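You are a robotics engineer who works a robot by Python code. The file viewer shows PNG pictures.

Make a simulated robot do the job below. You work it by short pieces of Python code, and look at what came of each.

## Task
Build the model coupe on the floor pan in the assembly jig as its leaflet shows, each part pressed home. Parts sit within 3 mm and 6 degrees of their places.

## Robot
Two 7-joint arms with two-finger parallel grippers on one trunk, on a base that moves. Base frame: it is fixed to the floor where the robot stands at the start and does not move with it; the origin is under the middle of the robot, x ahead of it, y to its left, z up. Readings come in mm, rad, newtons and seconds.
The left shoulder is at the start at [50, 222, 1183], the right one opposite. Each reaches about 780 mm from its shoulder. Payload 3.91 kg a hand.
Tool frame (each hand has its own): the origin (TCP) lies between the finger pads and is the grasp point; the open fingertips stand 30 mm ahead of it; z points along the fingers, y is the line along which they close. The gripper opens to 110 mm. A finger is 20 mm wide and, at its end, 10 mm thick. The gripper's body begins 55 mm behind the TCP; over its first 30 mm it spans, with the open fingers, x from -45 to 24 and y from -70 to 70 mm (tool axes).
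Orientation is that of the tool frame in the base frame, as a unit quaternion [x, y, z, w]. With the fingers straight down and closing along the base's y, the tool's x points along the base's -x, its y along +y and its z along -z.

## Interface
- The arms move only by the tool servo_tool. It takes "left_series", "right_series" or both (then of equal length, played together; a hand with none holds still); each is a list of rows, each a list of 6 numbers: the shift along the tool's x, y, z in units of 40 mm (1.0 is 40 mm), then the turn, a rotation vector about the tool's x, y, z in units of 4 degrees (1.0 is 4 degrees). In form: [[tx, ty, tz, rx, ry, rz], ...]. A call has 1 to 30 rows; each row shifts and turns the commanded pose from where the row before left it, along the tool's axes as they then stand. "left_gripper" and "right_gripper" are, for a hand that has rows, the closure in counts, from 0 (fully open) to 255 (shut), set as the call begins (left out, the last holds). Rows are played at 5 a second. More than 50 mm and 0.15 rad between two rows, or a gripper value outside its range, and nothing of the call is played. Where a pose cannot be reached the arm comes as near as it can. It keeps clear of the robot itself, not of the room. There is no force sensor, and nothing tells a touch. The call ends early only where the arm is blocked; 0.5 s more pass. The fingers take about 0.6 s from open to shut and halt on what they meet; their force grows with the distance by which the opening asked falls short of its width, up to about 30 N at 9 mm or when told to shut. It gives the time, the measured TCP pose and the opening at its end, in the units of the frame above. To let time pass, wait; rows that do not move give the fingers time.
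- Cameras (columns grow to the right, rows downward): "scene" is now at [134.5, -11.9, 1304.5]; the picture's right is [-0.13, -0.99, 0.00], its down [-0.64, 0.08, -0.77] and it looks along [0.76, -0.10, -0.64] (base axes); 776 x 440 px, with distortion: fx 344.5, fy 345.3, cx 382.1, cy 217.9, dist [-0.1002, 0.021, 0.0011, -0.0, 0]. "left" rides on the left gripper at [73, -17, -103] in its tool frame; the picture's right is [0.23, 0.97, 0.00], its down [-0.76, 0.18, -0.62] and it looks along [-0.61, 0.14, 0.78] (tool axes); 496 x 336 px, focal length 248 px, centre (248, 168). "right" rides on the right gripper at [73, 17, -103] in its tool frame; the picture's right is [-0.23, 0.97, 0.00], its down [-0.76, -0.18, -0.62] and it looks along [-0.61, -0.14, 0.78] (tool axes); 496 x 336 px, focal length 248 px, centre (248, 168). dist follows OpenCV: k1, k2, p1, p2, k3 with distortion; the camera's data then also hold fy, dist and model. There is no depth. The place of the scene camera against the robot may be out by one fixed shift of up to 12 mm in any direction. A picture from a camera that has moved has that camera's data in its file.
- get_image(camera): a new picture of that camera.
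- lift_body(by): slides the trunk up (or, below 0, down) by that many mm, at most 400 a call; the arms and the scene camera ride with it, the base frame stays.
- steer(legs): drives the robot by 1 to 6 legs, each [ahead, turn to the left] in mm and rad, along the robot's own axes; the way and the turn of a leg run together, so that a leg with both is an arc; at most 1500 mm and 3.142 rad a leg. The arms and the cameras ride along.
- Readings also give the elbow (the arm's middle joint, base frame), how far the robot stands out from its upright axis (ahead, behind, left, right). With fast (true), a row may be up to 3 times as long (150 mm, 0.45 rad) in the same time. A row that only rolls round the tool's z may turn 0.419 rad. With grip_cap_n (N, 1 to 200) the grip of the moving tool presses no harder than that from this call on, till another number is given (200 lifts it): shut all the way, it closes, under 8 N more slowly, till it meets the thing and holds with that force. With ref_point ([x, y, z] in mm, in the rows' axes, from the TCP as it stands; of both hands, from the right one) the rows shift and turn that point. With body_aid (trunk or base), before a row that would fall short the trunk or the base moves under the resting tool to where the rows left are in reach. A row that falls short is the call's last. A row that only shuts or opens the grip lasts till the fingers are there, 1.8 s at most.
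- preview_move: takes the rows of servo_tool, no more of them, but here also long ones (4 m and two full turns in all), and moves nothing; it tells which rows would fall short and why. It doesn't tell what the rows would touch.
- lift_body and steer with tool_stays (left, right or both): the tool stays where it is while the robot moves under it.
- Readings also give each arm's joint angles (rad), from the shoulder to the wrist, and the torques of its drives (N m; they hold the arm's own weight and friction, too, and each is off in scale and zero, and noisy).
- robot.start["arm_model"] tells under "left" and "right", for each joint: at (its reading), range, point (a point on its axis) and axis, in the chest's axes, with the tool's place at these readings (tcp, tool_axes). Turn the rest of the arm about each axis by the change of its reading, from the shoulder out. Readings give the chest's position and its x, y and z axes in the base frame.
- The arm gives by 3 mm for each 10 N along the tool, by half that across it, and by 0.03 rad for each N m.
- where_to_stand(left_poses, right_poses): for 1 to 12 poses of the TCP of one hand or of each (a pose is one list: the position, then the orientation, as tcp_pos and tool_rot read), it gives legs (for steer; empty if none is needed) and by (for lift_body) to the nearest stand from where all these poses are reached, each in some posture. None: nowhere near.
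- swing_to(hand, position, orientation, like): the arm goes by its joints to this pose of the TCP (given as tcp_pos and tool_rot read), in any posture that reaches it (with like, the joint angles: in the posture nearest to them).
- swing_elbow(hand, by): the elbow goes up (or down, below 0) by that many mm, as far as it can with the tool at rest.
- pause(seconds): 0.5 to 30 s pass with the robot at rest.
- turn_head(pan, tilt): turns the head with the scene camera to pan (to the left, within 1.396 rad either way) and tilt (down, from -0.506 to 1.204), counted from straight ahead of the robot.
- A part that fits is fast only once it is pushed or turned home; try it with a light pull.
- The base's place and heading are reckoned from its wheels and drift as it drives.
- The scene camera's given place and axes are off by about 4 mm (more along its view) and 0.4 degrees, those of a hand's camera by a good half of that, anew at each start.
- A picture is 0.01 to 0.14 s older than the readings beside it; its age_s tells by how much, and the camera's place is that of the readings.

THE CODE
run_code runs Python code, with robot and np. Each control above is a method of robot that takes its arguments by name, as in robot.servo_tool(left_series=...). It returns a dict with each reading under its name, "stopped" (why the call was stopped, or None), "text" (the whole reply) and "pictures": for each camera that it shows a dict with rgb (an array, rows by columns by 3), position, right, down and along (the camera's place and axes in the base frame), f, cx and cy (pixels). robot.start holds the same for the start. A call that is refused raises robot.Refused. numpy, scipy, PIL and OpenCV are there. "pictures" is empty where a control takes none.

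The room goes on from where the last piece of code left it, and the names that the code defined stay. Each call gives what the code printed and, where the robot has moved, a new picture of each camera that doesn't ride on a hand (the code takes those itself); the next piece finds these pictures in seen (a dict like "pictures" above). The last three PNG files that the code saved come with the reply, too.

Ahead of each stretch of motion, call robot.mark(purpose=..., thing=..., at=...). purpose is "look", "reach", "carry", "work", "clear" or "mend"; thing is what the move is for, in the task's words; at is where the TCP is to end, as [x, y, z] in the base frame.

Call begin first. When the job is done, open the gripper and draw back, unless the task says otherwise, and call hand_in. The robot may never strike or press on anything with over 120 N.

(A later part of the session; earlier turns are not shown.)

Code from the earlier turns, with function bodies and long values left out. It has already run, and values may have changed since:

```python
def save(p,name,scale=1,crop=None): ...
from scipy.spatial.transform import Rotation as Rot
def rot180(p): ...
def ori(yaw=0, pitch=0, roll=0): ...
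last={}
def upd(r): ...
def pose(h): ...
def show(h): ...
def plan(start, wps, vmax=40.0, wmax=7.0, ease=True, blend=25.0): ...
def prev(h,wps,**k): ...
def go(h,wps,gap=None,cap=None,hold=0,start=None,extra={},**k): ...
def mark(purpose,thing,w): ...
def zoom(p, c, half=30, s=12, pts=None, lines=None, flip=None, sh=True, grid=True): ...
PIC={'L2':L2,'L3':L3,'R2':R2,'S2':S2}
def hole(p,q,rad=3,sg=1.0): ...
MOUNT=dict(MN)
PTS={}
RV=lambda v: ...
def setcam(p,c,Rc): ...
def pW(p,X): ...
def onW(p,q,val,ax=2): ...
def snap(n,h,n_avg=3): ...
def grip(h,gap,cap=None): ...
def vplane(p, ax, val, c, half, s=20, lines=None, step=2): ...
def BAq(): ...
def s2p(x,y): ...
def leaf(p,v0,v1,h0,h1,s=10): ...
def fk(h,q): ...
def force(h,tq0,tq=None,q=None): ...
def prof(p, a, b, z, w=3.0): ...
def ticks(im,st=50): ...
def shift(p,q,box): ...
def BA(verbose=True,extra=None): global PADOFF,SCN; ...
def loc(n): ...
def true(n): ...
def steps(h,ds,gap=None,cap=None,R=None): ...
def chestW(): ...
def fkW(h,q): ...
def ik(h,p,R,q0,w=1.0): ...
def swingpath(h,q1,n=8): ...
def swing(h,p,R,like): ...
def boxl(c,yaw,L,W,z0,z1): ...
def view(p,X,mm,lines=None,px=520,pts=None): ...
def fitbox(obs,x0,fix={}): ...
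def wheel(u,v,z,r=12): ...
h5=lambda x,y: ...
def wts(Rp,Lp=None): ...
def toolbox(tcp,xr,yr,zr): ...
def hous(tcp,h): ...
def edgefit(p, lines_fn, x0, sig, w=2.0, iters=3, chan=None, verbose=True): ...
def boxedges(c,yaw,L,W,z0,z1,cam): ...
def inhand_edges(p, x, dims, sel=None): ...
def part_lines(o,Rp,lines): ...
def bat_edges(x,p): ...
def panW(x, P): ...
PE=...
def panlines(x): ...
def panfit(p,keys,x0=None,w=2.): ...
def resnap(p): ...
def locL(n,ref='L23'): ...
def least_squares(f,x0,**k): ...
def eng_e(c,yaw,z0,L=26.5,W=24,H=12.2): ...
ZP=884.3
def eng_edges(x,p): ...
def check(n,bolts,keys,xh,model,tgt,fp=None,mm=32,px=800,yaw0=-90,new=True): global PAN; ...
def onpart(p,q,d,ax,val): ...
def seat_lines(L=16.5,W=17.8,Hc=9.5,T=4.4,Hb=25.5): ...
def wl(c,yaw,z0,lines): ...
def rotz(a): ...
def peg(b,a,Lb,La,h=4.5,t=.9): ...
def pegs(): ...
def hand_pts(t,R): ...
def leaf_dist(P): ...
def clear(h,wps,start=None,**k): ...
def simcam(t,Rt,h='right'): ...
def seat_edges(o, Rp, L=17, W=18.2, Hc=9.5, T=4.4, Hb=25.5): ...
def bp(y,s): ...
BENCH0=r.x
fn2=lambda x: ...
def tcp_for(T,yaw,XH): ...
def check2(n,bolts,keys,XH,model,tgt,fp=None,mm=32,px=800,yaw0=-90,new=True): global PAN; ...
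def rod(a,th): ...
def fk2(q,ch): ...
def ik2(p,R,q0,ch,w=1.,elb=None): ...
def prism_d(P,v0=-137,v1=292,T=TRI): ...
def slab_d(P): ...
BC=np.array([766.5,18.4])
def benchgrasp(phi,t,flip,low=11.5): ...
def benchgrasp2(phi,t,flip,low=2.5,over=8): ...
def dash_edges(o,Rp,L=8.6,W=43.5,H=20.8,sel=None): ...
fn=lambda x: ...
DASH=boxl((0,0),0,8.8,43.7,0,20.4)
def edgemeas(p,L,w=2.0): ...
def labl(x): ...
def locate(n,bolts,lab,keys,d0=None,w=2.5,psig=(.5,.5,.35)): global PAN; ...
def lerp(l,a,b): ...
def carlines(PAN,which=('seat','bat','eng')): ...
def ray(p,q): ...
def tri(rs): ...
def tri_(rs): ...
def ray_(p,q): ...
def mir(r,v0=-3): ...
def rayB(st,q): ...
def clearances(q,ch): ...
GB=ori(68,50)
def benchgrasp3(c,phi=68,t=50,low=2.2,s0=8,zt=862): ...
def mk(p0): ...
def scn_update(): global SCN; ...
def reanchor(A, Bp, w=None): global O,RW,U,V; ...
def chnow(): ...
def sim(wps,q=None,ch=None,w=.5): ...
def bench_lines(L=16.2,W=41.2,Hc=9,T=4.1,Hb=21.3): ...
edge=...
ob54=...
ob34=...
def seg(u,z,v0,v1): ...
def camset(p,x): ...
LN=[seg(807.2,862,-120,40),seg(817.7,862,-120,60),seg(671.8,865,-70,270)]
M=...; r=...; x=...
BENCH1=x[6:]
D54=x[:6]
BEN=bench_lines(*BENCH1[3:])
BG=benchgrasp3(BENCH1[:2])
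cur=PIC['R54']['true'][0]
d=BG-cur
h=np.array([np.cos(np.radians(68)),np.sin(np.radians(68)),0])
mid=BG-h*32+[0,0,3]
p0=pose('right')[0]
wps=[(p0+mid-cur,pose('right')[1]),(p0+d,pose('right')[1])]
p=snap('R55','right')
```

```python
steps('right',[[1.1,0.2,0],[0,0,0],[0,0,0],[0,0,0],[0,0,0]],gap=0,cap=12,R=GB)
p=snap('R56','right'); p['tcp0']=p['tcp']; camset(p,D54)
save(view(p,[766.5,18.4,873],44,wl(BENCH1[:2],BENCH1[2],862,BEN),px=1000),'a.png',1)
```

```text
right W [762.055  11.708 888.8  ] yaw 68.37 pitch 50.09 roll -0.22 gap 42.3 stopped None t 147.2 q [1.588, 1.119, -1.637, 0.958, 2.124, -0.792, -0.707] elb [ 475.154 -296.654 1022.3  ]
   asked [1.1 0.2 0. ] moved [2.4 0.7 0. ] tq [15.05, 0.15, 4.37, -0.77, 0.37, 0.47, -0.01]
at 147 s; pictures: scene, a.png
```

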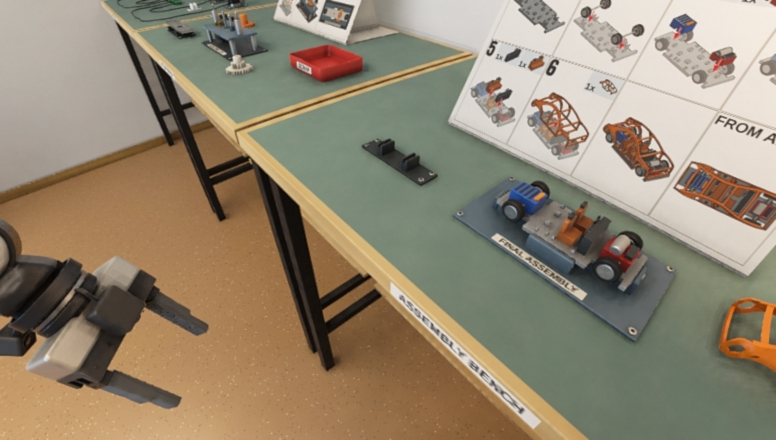

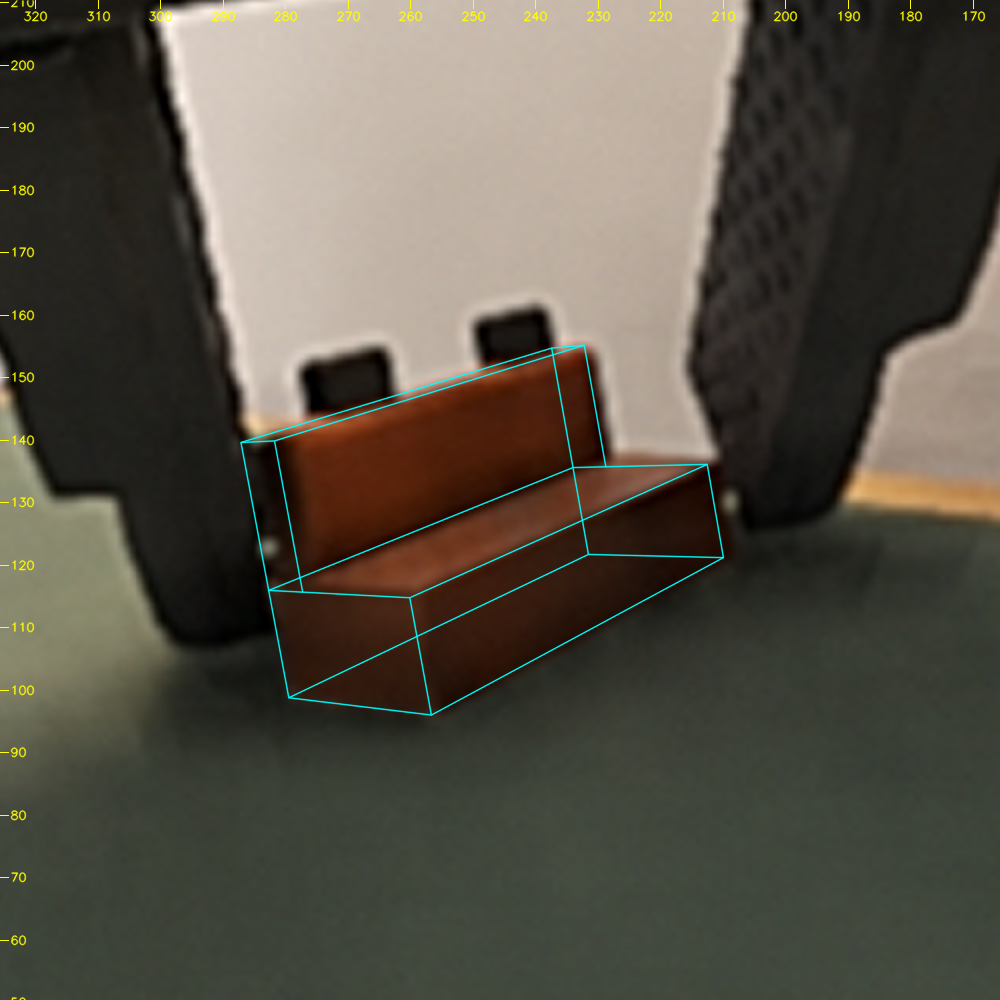

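```python
p0,Rb=pose('right')
SD=np.array([603,-245,p0[2]+3.0])
wps=[(p0+[-2,-5,8],Rb),(np.array([748,-22,903]),Rb),(np.array([712,-135,910]),Rb),(np.array([660,-218,908]),Rb),(SD+[8,3,9],Rb),(SD,Rb)]
txt=prev('right',wps,vmax=28); print(txt)
q=np.array(last['right_joint angles']); ch=chnow(); mn={}
for x,R in plan(pose('right'),wps,vmax=15):
    q,e=ik2(x,R,q,ch,w=.5)
    for k,v in clearances(q,ch).items(): mn[k]=min(mn.get(k,999),round(v))
print(mn)
if txt.startswith('every'):
    mark('carry','rear bench',SD-[0,0,3])
    go('right',wps,vmax=28)
    free=last['right_joint torques']
    p=snap('R57','right'); save(rot180(p),'a.png',2)
    print('slip',shift(PIC['R56'],p,(228,110,280,150)))
```

```text
every row is in reach
{'slab': 15, 'strut': 15, 'wall': 13, 'table': 3, 'nb': 98}
right W [ 601.548 -244.816  892.1  ] yaw 68.26 pitch 50.05 roll -0.17 gap 42.0 stopped None t 150.5 q [1.745, 2.129, -1.66, 1.824, 2.068, -0.965, -0.787] elb [ 293.672 -515.87   991.7  ]
   err [-1.452  0.184  0.3  ] [-0.022  0.043 -0.068] rows 14 tq [-0.35, -1.53, 4.79, 0.32, 0.31, 0.58, 0.07]
slip [-0.01  0.03]
at 150 s; pictures: scene, a.png
```

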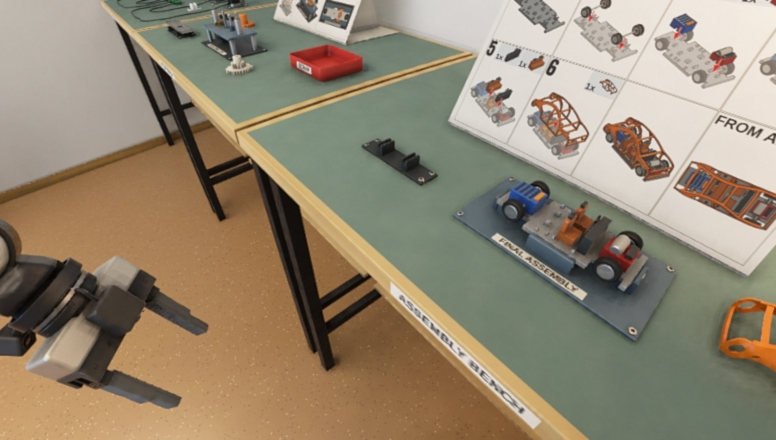

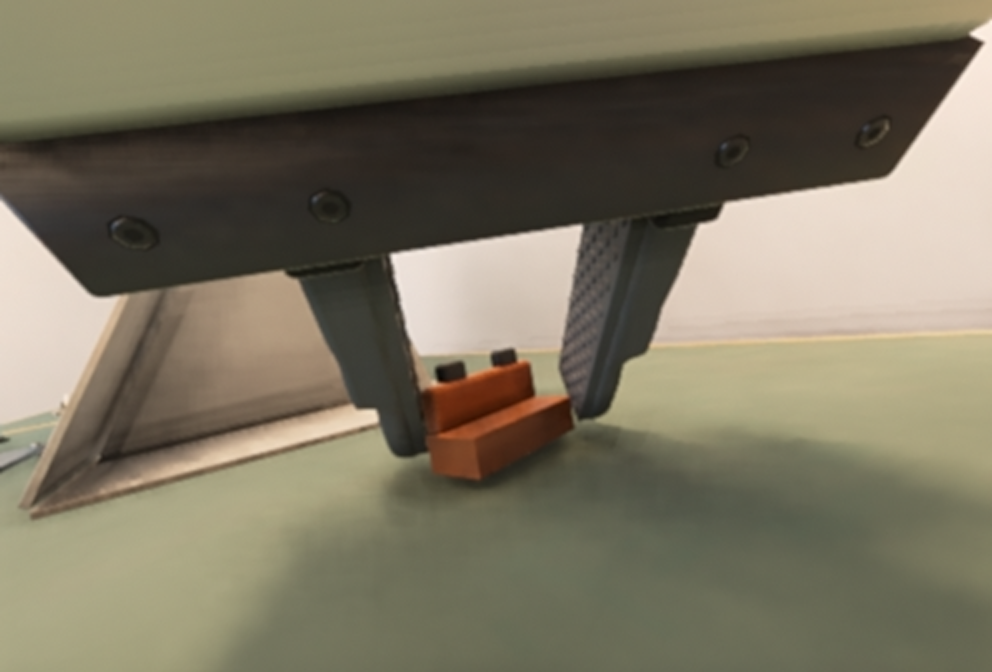

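```python
steps('right',[[0,0,-2.0],[0,0,-1.3]],R=GB); print(force('right',free))
p0,Rb=pose('right')
bc=np.array([p0[0]+2.6,p0[1]+8.3]); zt=860.6
GR=ori(108.6,0); rear=np.array([np.cos(np.radians(108.6)),np.sin(np.radians(108.6)),0])
def tipat(tip,R): return (np.array(tip)-30*R.apply([0,0,1]),R)
RP=np.r_[bc,zt+36.6]+2*rear
mark('reach','rear bench',RP)
grip('right',64)
tip0=p0+30*Rb.apply([0,0,1]); tip1=RP-[0,0,30]
wps=[tipat(tip0+(tip1-tip0)*f+[0,0,dz],ori(68+40.6*f,50*(1-f))) for f,dz in ((.2,4),(.5,6),(.8,5))]+[(RP,GR)]
txt=prev('right',wps); print(txt)
q=np.array(last['right_joint angles']); ch=chnow(); mn={}
for x,R in plan(pose('right'),wps,vmax=15):
    q,e=ik2(x,R,q,ch,w=.5)
    for k,v in clearances(q,ch).items(): mn[k]=min(mn.get(k,999),round(v))
print(mn,q.round(2),fk2(q,ch)[0][3].round(0))
if txt.startswith('every') and mn['slab']>20:
    go('right',wps)
    p=snap('R58','right'); save(rot180(p),'b.png',2)
    save(view(p,np.r_[bc,872],42,wl(bc,-71.3,zt,BEN),px=900),'a.png',1)
```

```text
right W [ 601.791 -245.082  888.4  ] yaw 68.37 pitch 50.09 roll -0.22 gap 42.0 stopped None t 151.2 q [1.747, 2.131, -1.672, 1.824, 2.07, -0.956, -0.794] elb [ 293.672 -515.87   991.7  ]
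   asked [ 0.   0.  -3.3] moved [ 0.2 -0.3 -3.7] tq [0.84, -1.57, 4.84, 0.15, 0.41, 0.53, 0.0]
(array([ 0.7, -0.3, -1. ]), array([ 1.  , -0.11, -0.26, -0.28, -0.01, -0.04, -0.07]))
right W [ 601.888 -245.106  888.4  ] yaw 68.42 pitch 50.02 roll -0.34 gap 64.0 stopped None t 151.8 q [1.747, 2.131, -1.672, 1.824, 2.07, -0.956, -0.794] elb [ 296.64  -518.868  993.8  ]
every row is in reach
{'slab': 53, 'strut': 130, 'wall': 146, 'table': 0, 'nb': 93} [ 1.6   1.65 -1.37  1.65  1.59 -1.8  -1.02] [ 408. -437. 1022.]
right W [ 603.602 -234.817  898.5  ] yaw 108.50 pitch -0.16 roll 0.05 gap 64.0 stopped None t 154.4 q [1.536, 1.648, -1.312, 1.648, 1.59, -1.796, -1.021] elb [ 409.726 -438.719 1024.3  ]
   err [-0.151  0.069  1.3  ] [-0.162 -0.007 -0.098] rows 11 tq [6.22, 1.68, 4.59, -0.21, -0.01, 0.08, -0.02]
at 154 s; pictures: scene, b.png, a.png
```

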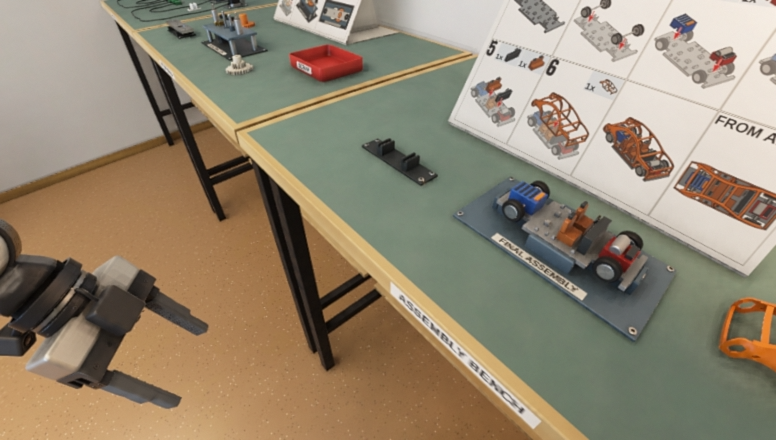

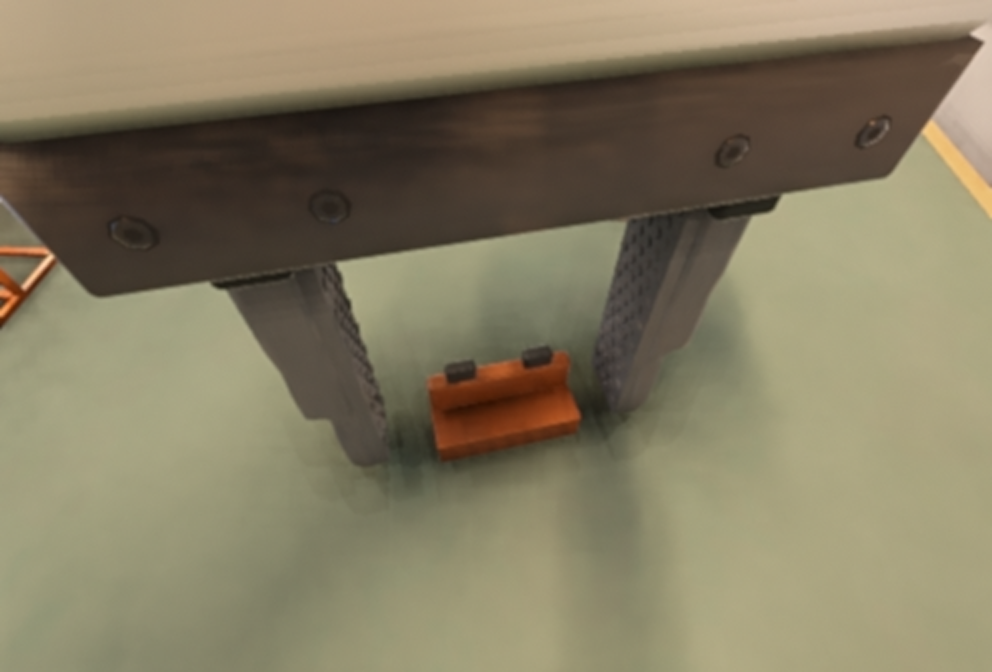

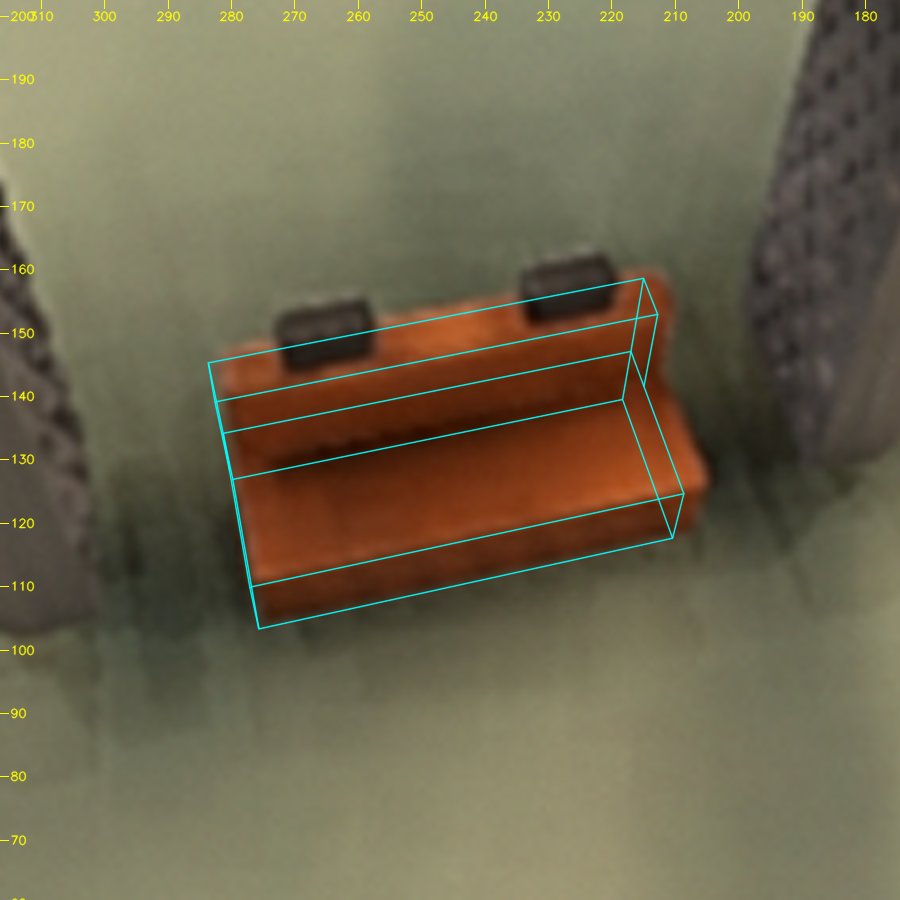

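```python
def ben_edges(o,Rp,L=16.3,W=42,Hc=9.0,T=4.2,Hb=21.4,Wb=41,sel=None):
    E=[([L/2,-W/2,0],[L/2,W/2,0]),([L/2,-W/2,Hc],[L/2,W/2,Hc]),([-L/2,-4,Hb],[-L/2,4,Hb]),([-L/2+T,-4,Hb],[-L/2+T,4,Hb]),([-L/2+T,-Wb/2,Hc],[-L/2+T,Wb/2,Hc]),
       ([L/2,W/2,Hc],[-L/2+T,W/2,Hc]),([L/2,-W/2,Hc],[-L/2+T,-W/2,Hc]),([L/2,W/2,0],[L/2,W/2,Hc]),([L/2,-W/2,0],[L/2,-W/2,Hc]),([-L/2+T,Wb/2,Hc+2],[-L/2+T,Wb/2,Hb]),([-L/2+T,-Wb/2,Hc+2],[-L/2+T,-Wb/2,Hb])]
    return [(o+Rp.apply(a),o+Rp.apply(b)) for i,(a,b) in enumerate(E) if sel is None or i in sel]
p=PIC['R58']
for z0 in (860.6,862):
    fn=lambda x:ben_edges(np.array([x[0],x[1],z0]),Rot.from_euler('z',x[2],degrees=True),L=x[3],W=x[4],Wb=x[5],Hc=x[6],Hb=x[7])
    x=edgefit(p,fn,[bc[0]+1,bc[1]+.8,-71,16.3,42,41,9,21.4],np.array([2,2,2,.5,2,2,.3,.3]),w=2.5)
    t,Rt=p['tcp']; print('in tool',Rt.inv().apply(np.array([x[0],x[1],z0])-t).round(2))
save(view(p,np.r_[bc,872],32,wl(x[:2],x[2],z0,bench_lines(x[3],x[4],x[6],4.2,x[7])),px=900),'a.png',1)
```

```text
fit [ 605.53 -235.9   -71.19   16.82   43.04   41.87    9.08   21.32] n 48 rms px 0.52
in tool [ 1.55 -1.52 37.9 ]
fit [ 605.57 -236.61  -71.05   16.74   42.6    41.49    9.03   21.17] n 47 rms px 0.30
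in tool [ 2.24 -1.32 36.5 ]
at 154 s; pictures: a.png
```

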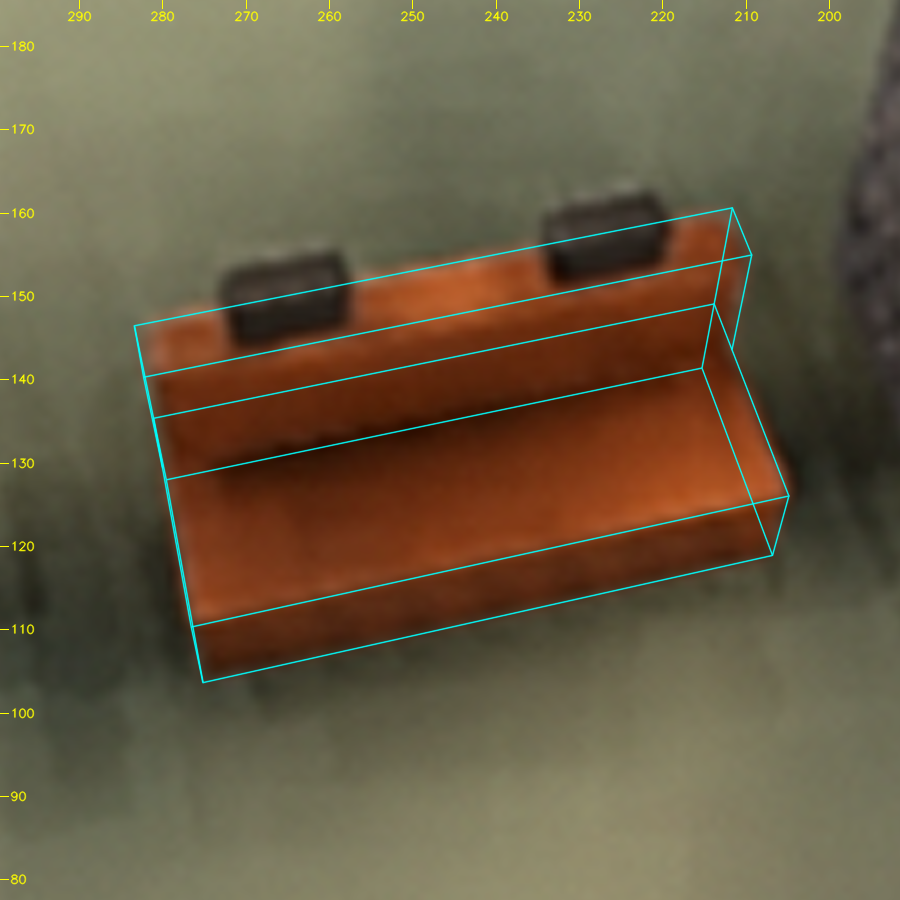

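```python
PA=np.array([371.57,26.45,-.7])
def pegl(b,a,h,w=3.6): return boxl(panW(PA,[b,a,0])[:2],PA[2],w,w,ZP,ZP+h)
ims=[]
for n in ['R40','R38','R32']:
    ims.append(view(PIC[n],panW(PA,[-27,10,2]),17,pegl(-27.3,17.3,4)+pegl(-27.3,-22,4),px=650))
save(np.hstack(ims),'a.png',1)
```

```text
at 154 s; pictures: a.png
```

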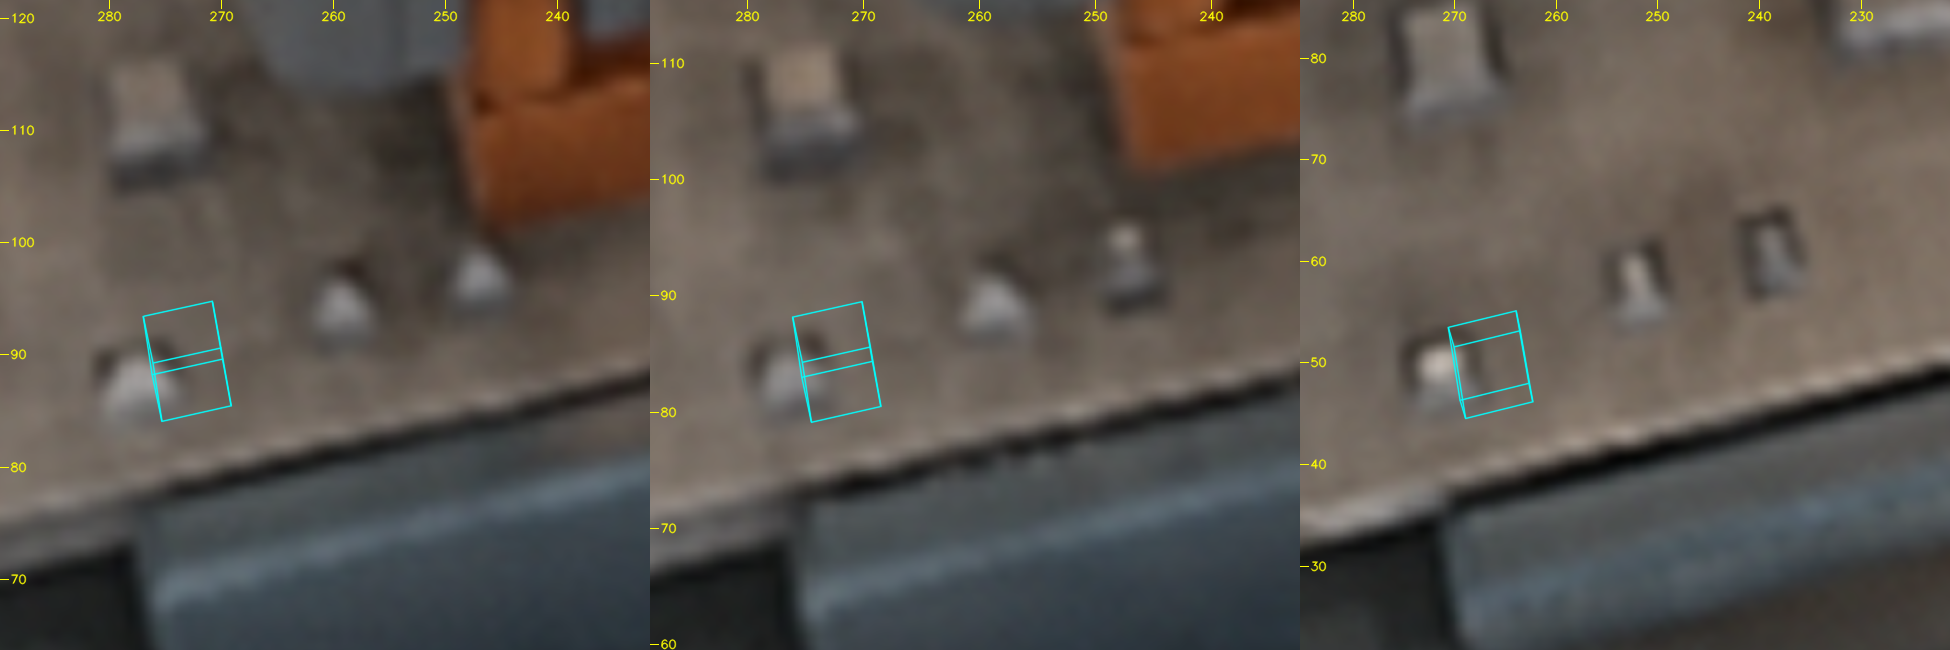

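```python
steps('right',[[1.7,0.6,-1.8],[0,0,0],[0,0,0],[0,0,0],[0,0,0]],gap=0,cap=25,R=GR)
p=snap('R59','right'); t,Rt=p['tcp']
for zt_ in (34.5,35.5,36.5):
    def fn(x):
        o=t+Rt.apply([x[0],x[1],zt_]); Rp=Rt*Rot.from_matrix([[1,0,0],[0,-1,0],[0,0,-1]])*Rot.from_euler('z',x[2],degrees=True)
        return ben_edges(o,Rp,L=x[3],W=x[4],Wb=41.5,Hc=x[5],Hb=x[6],sel=(0,1,2,3,4,5,7,8))
    x=edgefit(p,fn,[2.2,.45,0,16.75,42.6,9,21.2],np.array([2,1,2,.3,2,.3,.3]),w=2.5)
L=fn(x); save(view(p,t+[0,0,-26],32,[np.array(l) for l in L],px=900),'a.png',1)
```

```text
right W [ 606.391 -234.784  894.9  ] yaw 108.50 pitch -0.10 roll -0.06 gap 41.3 stopped None t 155.5 q [1.531, 1.644, -1.316, 1.642, 1.588, -1.787, -1.023] elb [ 409.726 -438.719 1024.3  ]
   asked [ 1.7  0.6 -1.8] moved [ 2.8  0.  -3.6] tq [6.76, 1.22, 4.42, -0.02, 0.0, 0.01, 0.03]
fit [ 2.06  0.52  0.63 16.89 42.72  8.76 21.  ] n 41 rms px 0.33
fit [ 1.54  0.4   0.63 16.99 43.04  8.81 21.09] n 41 rms px 0.33
fit [ 1.02  0.27  0.63 17.09 43.36  8.85 21.14] n 41 rms px 0.33
at 156 s; pictures: scene, a.png
```

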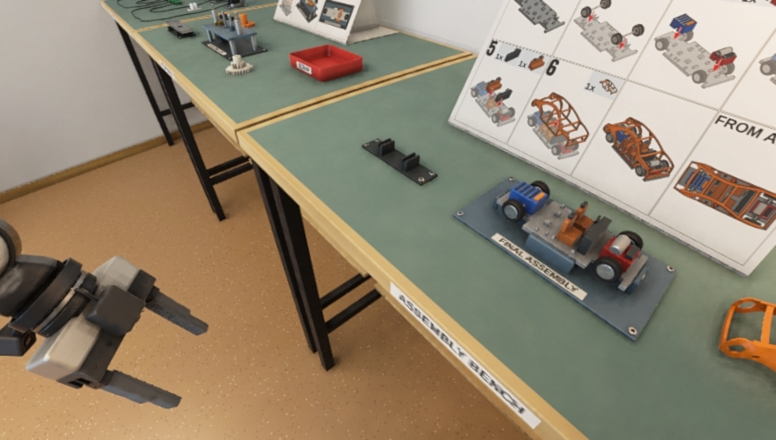

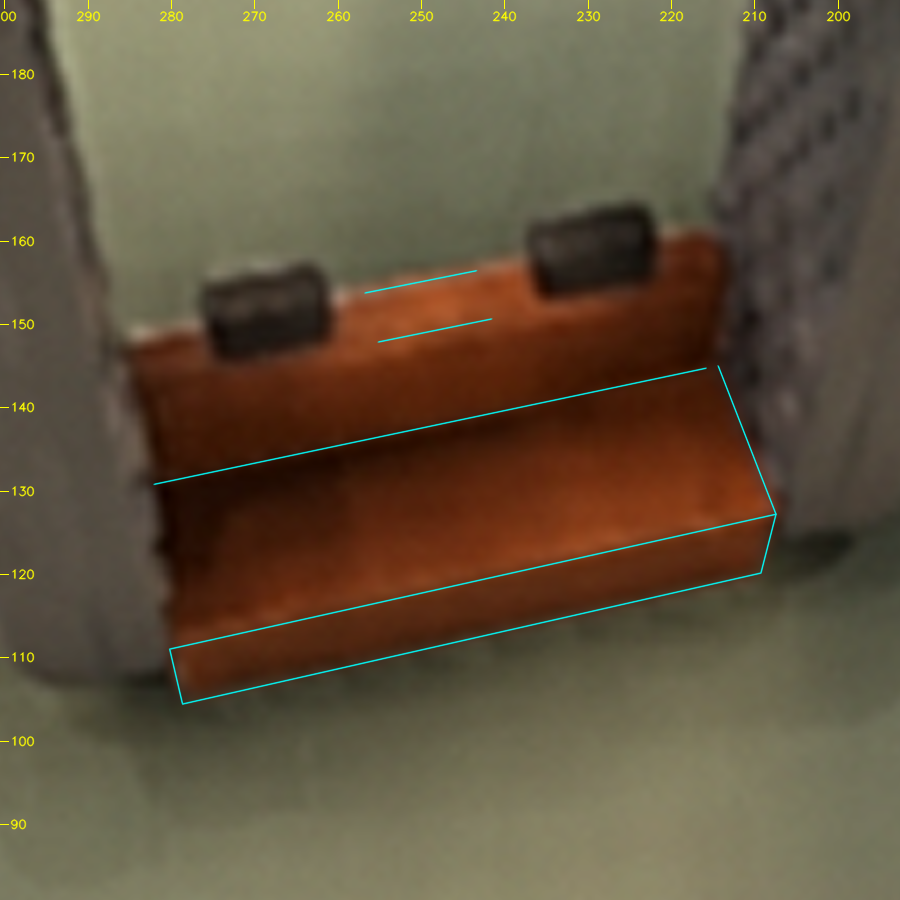

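```python
XH=(np.array([2.2,0.55,34.2]),Rot.from_matrix([[1,0,0],[0,-1,0],[0,0,-1]])*Rot.from_euler('z',.3,degrees=True))
BEN=bench_lines(16.8,42.5,8.9,4.2,21.1)
PAN=np.array([371.3,26.6,-.45])
T=panW(PAN,[0,17.1,0]); tp,YB=tcp_for(T,-90+PAN[2],XH); print(tp,YB.as_euler('ZYX',degrees=True))
YB=ori(89.4,0)
p0=pose('right')[0]
wps=[(p0+[-4,-2,22],GR),(np.array([540,-228,950]),ori(104)),(np.array([455,-150,962]),ori(97)),(np.array([385,-10,964]),ori(91)),(tp+[0,-3,42],YB),(tp+[0,0,30],YB),(tp+[0,0,12],YB)]
print(prev('right',wps)); sim(wps)
```

```text
[372.013  45.892 918.5  ] [ -90.75    0.   -180.  ]
every row is in reach
[ 603. -237.  914.] [ 1.56  1.64 -1.28  1.64  1.59 -1.85 -1.02] 0.0 [ 409. -435. 1024.] {'slab': 54, 'strut': 131, 'wall': 151, 'table': 22, 'nb': 136}
[ 571. -232.  934.] [ 1.59  1.68 -1.24  1.77  1.64 -1.92 -0.88] 0.0 [ 401. -444. 1024.] {'slab': 43, 'strut': 128, 'wall': 184, 'table': 42, 'nb': 161}
[ 537. -225.  950.] [ 1.33  1.73 -0.94  1.89  1.74 -1.93 -0.73] 0.0 [ 392. -453. 1037.] {'slab': 38, 'strut': 122, 'wall': 218, 'table': 58, 'nb': 194}
[ 508. -199.  954.] [ 1.19  1.69 -0.78  1.99  1.79 -1.93 -0.54] 0.0 [ 399. -445. 1040.] {'slab': 24, 'strut': 102, 'wall': 247, 'table': 62, 'nb': 210}
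[ 480. -173.  958.] [ 0.81  1.65 -0.37  2.08  1.85 -1.93 -0.35] 0.0 [ 410. -432. 1043.] {'slab': 20, 'strut': 90, 'wall': 276, 'table': 66, 'nb': 204}
[ 453. -145.  962.] [ 0.24  1.89  0.08  2.14  2.01 -1.67 -0.25] 0.0 [ 396. -426. 1115.] {'slab': 29, 'strut': 80, 'wall': 304, 'table': 70, 'nb': 253}
[ 435. -110.  963.] [ 0.01  2.05  0.25  2.14  2.11 -1.51 -0.17] 0.0 [ 395. -396. 1160.] {'slab': 42, 'strut': 63, 'wall': 322, 'table': 71, 'nb': 282}
[418. -75. 963.] [-0.15  2.19  0.37  2.13  2.19 -1.39 -0.09] 0.0 [ 394. -361. 1192.] {'slab': 57, 'strut': 60, 'wall': 340, 'table': 71, 'nb': 307}
[400. -41. 964.] [-0.27  2.32  0.47  2.1   2.26 -1.31 -0.02] 0.0 [ 391. -322. 1216.] {'slab': 73, 'strut': 73, 'wall': 358, 'table': 72, 'nb': 333}
[384.  -5. 964.] [-0.36  2.45  0.55  2.05  2.32 -1.25  0.05] 0.0 [ 386. -283. 1232.] {'slab': 87, 'strut': 88, 'wall': 375, 'table': 72, 'nb': 360}
[375.  33. 961.] [-0.54  2.49  0.73  1.96  2.27 -1.28  0.16] 0.0 [ 402. -246. 1220.] {'slab': 94, 'strut': 94, 'wall': 359, 'table': 69, 'nb': 360}
[372.  46. 942.] [-0.65  2.49  0.8   1.94  2.2  -1.27  0.22] 0.0 [ 414. -230. 1205.] {'slab': 87, 'strut': 87, 'wall': 347, 'table': 50, 'nb': 353}
[372.  46. 930.] [-0.66  2.49  0.79  1.96  2.18 -1.24  0.23] 0.0 [ 417. -227. 1202.] {'slab': 81, 'strut': 81, 'wall': 344, 'table': 39, 'nb': 352}
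at 156 s; pictures: scene
```

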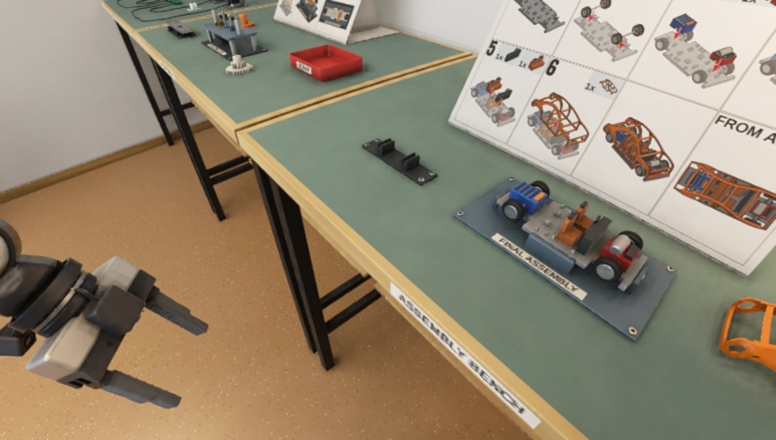

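```python
mark('carry','rear bench',tp)
r=upd(robot.lift_body(by=165)); print(r['stopped']); show('right'); print(chnow())
p0,R0_=pose('right')
wps=[(np.array([520,-225,1025]),ori(103)),(np.array([445,-150,995]),ori(97)),(np.array([385,-10,970]),ori(91)),(tp+[0,-3,44],YB),(tp+[0,0,32],YB),(tp+[0,0,16],YB)]
print(prev('right',wps)); sim(wps)
p=snap('R60','right'); print('slip',shift(PIC['R59'],p,(222,110,275,160)))
```

```text
None
right W [ 605.228 -234.909 1061.4  ] yaw 108.50 pitch -0.10 roll -0.06 gap 41.3 stopped None t 158.2 q [1.524, 1.644, -1.304, 1.639, 1.588, -1.792, -1.025] elb [ 410.565 -435.321 1188.2  ]
[np.float64(-20.38552764586733), np.float64(-137.64731645909671), np.float64(1181.6), np.float64(49.949730195833375)]
every row is in reach
[ 588. -233. 1054.] [ 1.52  1.69 -1.32  1.73  1.61 -1.77 -0.95] 0.0 [ 401. -445. 1187.] {'slab': 48, 'strut': 131, 'wall': 166, 'table': 162, 'nb': 193}
[ 553. -229. 1039.] [ 1.5   1.76 -1.35  1.9   1.63 -1.71 -0.82] 0.0 [ 385. -460. 1188.] {'slab': 51, 'strut': 132, 'wall': 202, 'table': 147, 'nb': 215}
[ 518. -223. 1024.] [ 1.49  1.82 -1.39  2.05  1.64 -1.65 -0.69] 0.0 [ 373. -471. 1189.] {'slab': 55, 'strut': 136, 'wall': 236, 'table': 132, 'nb': 239}
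[ 492. -197. 1014.] [ 1.48  1.78 -1.41  2.15  1.63 -1.62 -0.51] 0.0 [ 382. -464. 1189.] {'slab': 49, 'strut': 118, 'wall': 263, 'table': 122, 'nb': 270}
[ 466. -171. 1004.] [ 1.46  1.72 -1.42  2.23  1.61 -1.59 -0.33] 0.0 [ 395. -451. 1187.] {'slab': 43, 'strut': 105, 'wall': 289, 'table': 112, 'nb': 289}
[ 442. -144.  994.] [ 1.45  1.62 -1.44  2.29  1.58 -1.57 -0.15] 0.0 [ 413. -431. 1184.] {'slab': 53, 'strut': 95, 'wall': 314, 'table': 102, 'nb': 273}
[ 428. -109.  988.] [ 1.44  1.49 -1.45  2.29  1.56 -1.57  0.01] 0.0 [ 436. -398. 1178.] {'slab': 61, 'strut': 77, 'wall': 325, 'table': 96, 'nb': 255}
[413. -75. 982.] [ 1.43  1.34 -1.46  2.26  1.53 -1.57  0.15] 0.0 [ 456. -360. 1172.] {'slab': 71, 'strut': 73, 'wall': 305, 'table': 90, 'nb': 247}
[398. -40. 975.] [ 1.43  1.2  -1.47  2.22  1.51 -1.58  0.28] 0.0 [ 470. -320. 1165.] {'slab': 81, 'strut': 81, 'wall': 291, 'table': 83, 'nb': 249}
[384.  -5. 969.] [ 1.42  1.06 -1.48  2.16  1.49 -1.58  0.38] 0.0 [ 477. -278. 1159.] {'slab': 90, 'strut': 90, 'wall': 284, 'table': 77, 'nb': 262}
[375.  32. 964.] [ 1.42  0.92 -1.49  2.06  1.47 -1.58  0.44] 0.0 [ 479. -238. 1154.] {'slab': 95, 'strut': 96, 'wall': 282, 'table': 72, 'nb': 284}
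[372.  46. 946.] [ 1.39  0.87 -1.51  2.01  1.43 -1.55  0.45] 0.0 [ 477. -223. 1145.] {'slab': 88, 'strut': 89, 'wall': 284, 'table': 54, 'nb': 292}
[372.  46. 934.] [ 1.37  0.86 -1.53  2.    1.41 -1.53  0.45] 0.0 [ 477. -223. 1141.] {'slab': 83, 'strut': 83, 'wall': 284, 'table': 43, 'nb': 290}
slip [0.06 1.43]
at 158 s; pictures: scene
```

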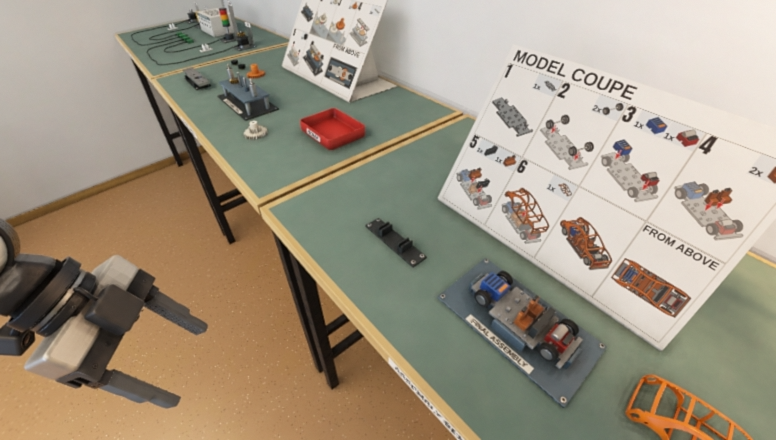

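```python
go('right',wps)
free=last['right_joint torques']
p=snap('R61','right'); s=snap('S22','scene'); save(rot180(p),'b.png',2)
t,Rt=p['tcp']
save(np.hstack([view(PIC[n],PIC[n]['tcp'][0]+[0,0,-26],34,part_lines(PIC[n]['tcp'][0]+PIC[n]['tcp'][1].apply(XH[0]),PIC[n]['tcp'][1]*XH[1],BEN),px=650) for n in ['R59','R60','R61']]),'a.png',1)
```

```text
right W [372.284  47.498 935.5  ] yaw 89.38 pitch 0.13 roll 0.39 gap 41.2 stopped None t 161.2 q [1.396, 0.86, -1.55, 1.997, 1.426, -1.511, 0.452] elb [ 479.174 -224.827 1145.8  ]
   err [0.271 1.606 1.   ] [ 0.131  0.392 -0.022] rows 13 tq [13.89, 2.16, 4.33, 0.52, -0.05, 0.08, -0.04]
at 161 s; pictures: scene, b.png, a.png
```

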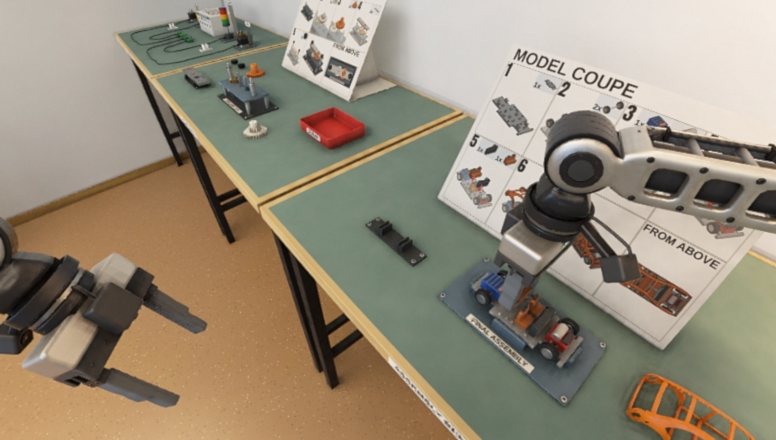

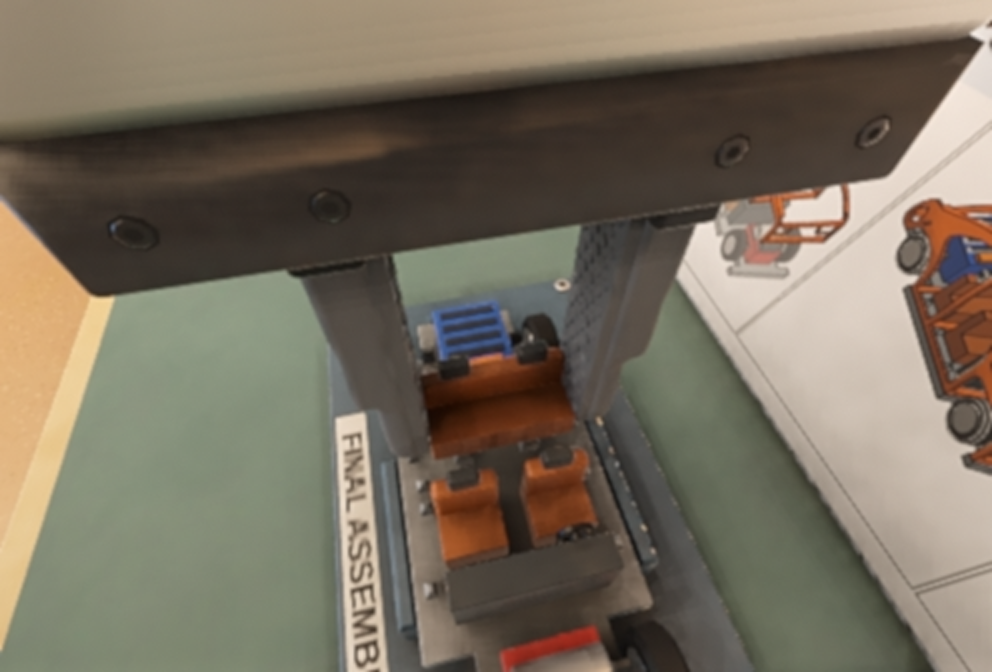

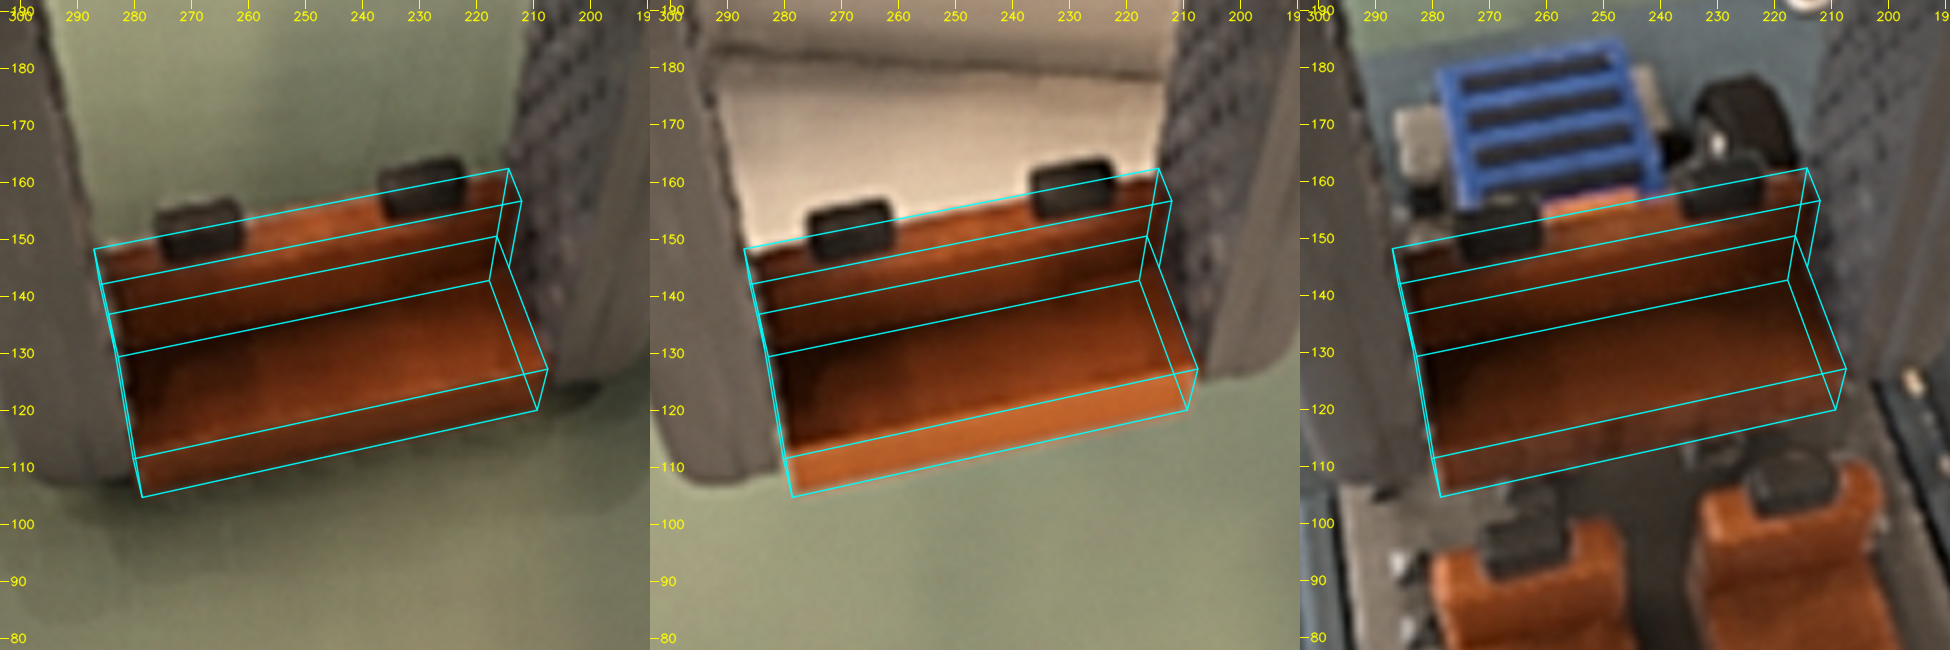

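```python
XH=(np.array([2.4,0.55,34.2]),XH[1]); BEN=bench_lines(16.4,42.5,9.3,4.2,21.4)
PE.update({'sN':((-32.2,8),(-32.2,-38.4)),'sF':((32.2,8),(32.2,-38.4)),'rearN2':((-18.8,76.3),(-12.5,76.3)),'rN':((-18.8,76.3),(-18.8,64)),'rF':((18.8,76.3),(18.8,64))})
KB=['sN','sF','frN','frF','rearN2','rN','rF']
PANs=PAN.copy(); p=PIC['R61']
print(pW(p,PTS['jBL']),hole(p,pW(p,PTS['jBL'])[0],4,1.1))
save(view(p,panW(PAN,[0,10,5]),80,[panlines(PAN)],px=1100),'a.png',1)
```

```text
[[212.627 192.688]] [214.352 193.471]
at 161 s; pictures: a.png
```

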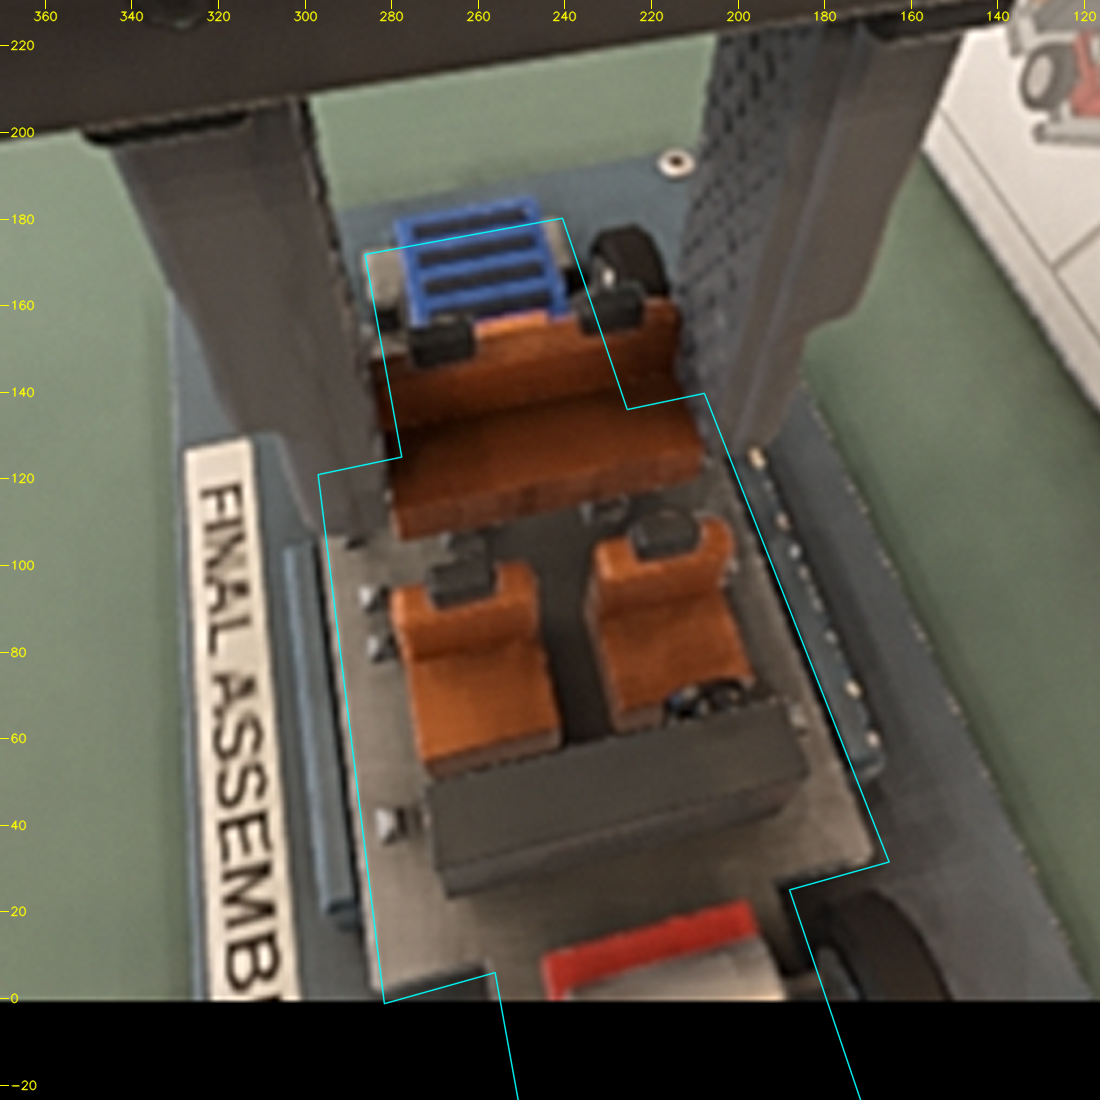

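```python
locate('R61',['jBL'],[],KB,d0=[1.2,-1,0])
p,im,need=check2('R61',None,None,XH,BEN,[0,17.1,0],(16.4,42.5),mm=45,px=1100,new=False)
def studl(b,a,wb,wa,h=4.5): return boxl(panW(PAN,[b,a,0])[:2],PAN[2],wb,wa,ZP,ZP+h)
L=studl(11.1,17.1,6,6.2)+studl(-11.1,17.1,6,6.2)+wl(panW(PAN,[0,-27,0]),-90+PAN[2],ZP,DASH)+carlines(PAN)+[panlines(PAN)]
save(view(p,panW(PAN,[0,0,5]),50,L,px=1100),'a.png',1); save(view(p,panW(PAN,[0,15,5]),25,px=900),'b.png',1)
```

```text
R61 dpose [ 1.06 -1.55  0.52 -0.01  0.04  0.02] PAN [371.32  26.09  -0.69] {'sN': 0.02, 'sF': 0.0, 'frN': 0.26, 'frF': 0.22, 'rearN2': -0.19, 'rN': -0.02, 'rF': -0.42} bolts [-0.  -0.1]
part base [372.54  43.59 901.82] [-90.36   0.07  -0.37] target [371.53  43.19 884.3 ] NEED [ -1.02  -0.4  -17.52] dyaw -0.34
at 161 s; pictures: a.png, b.png
```

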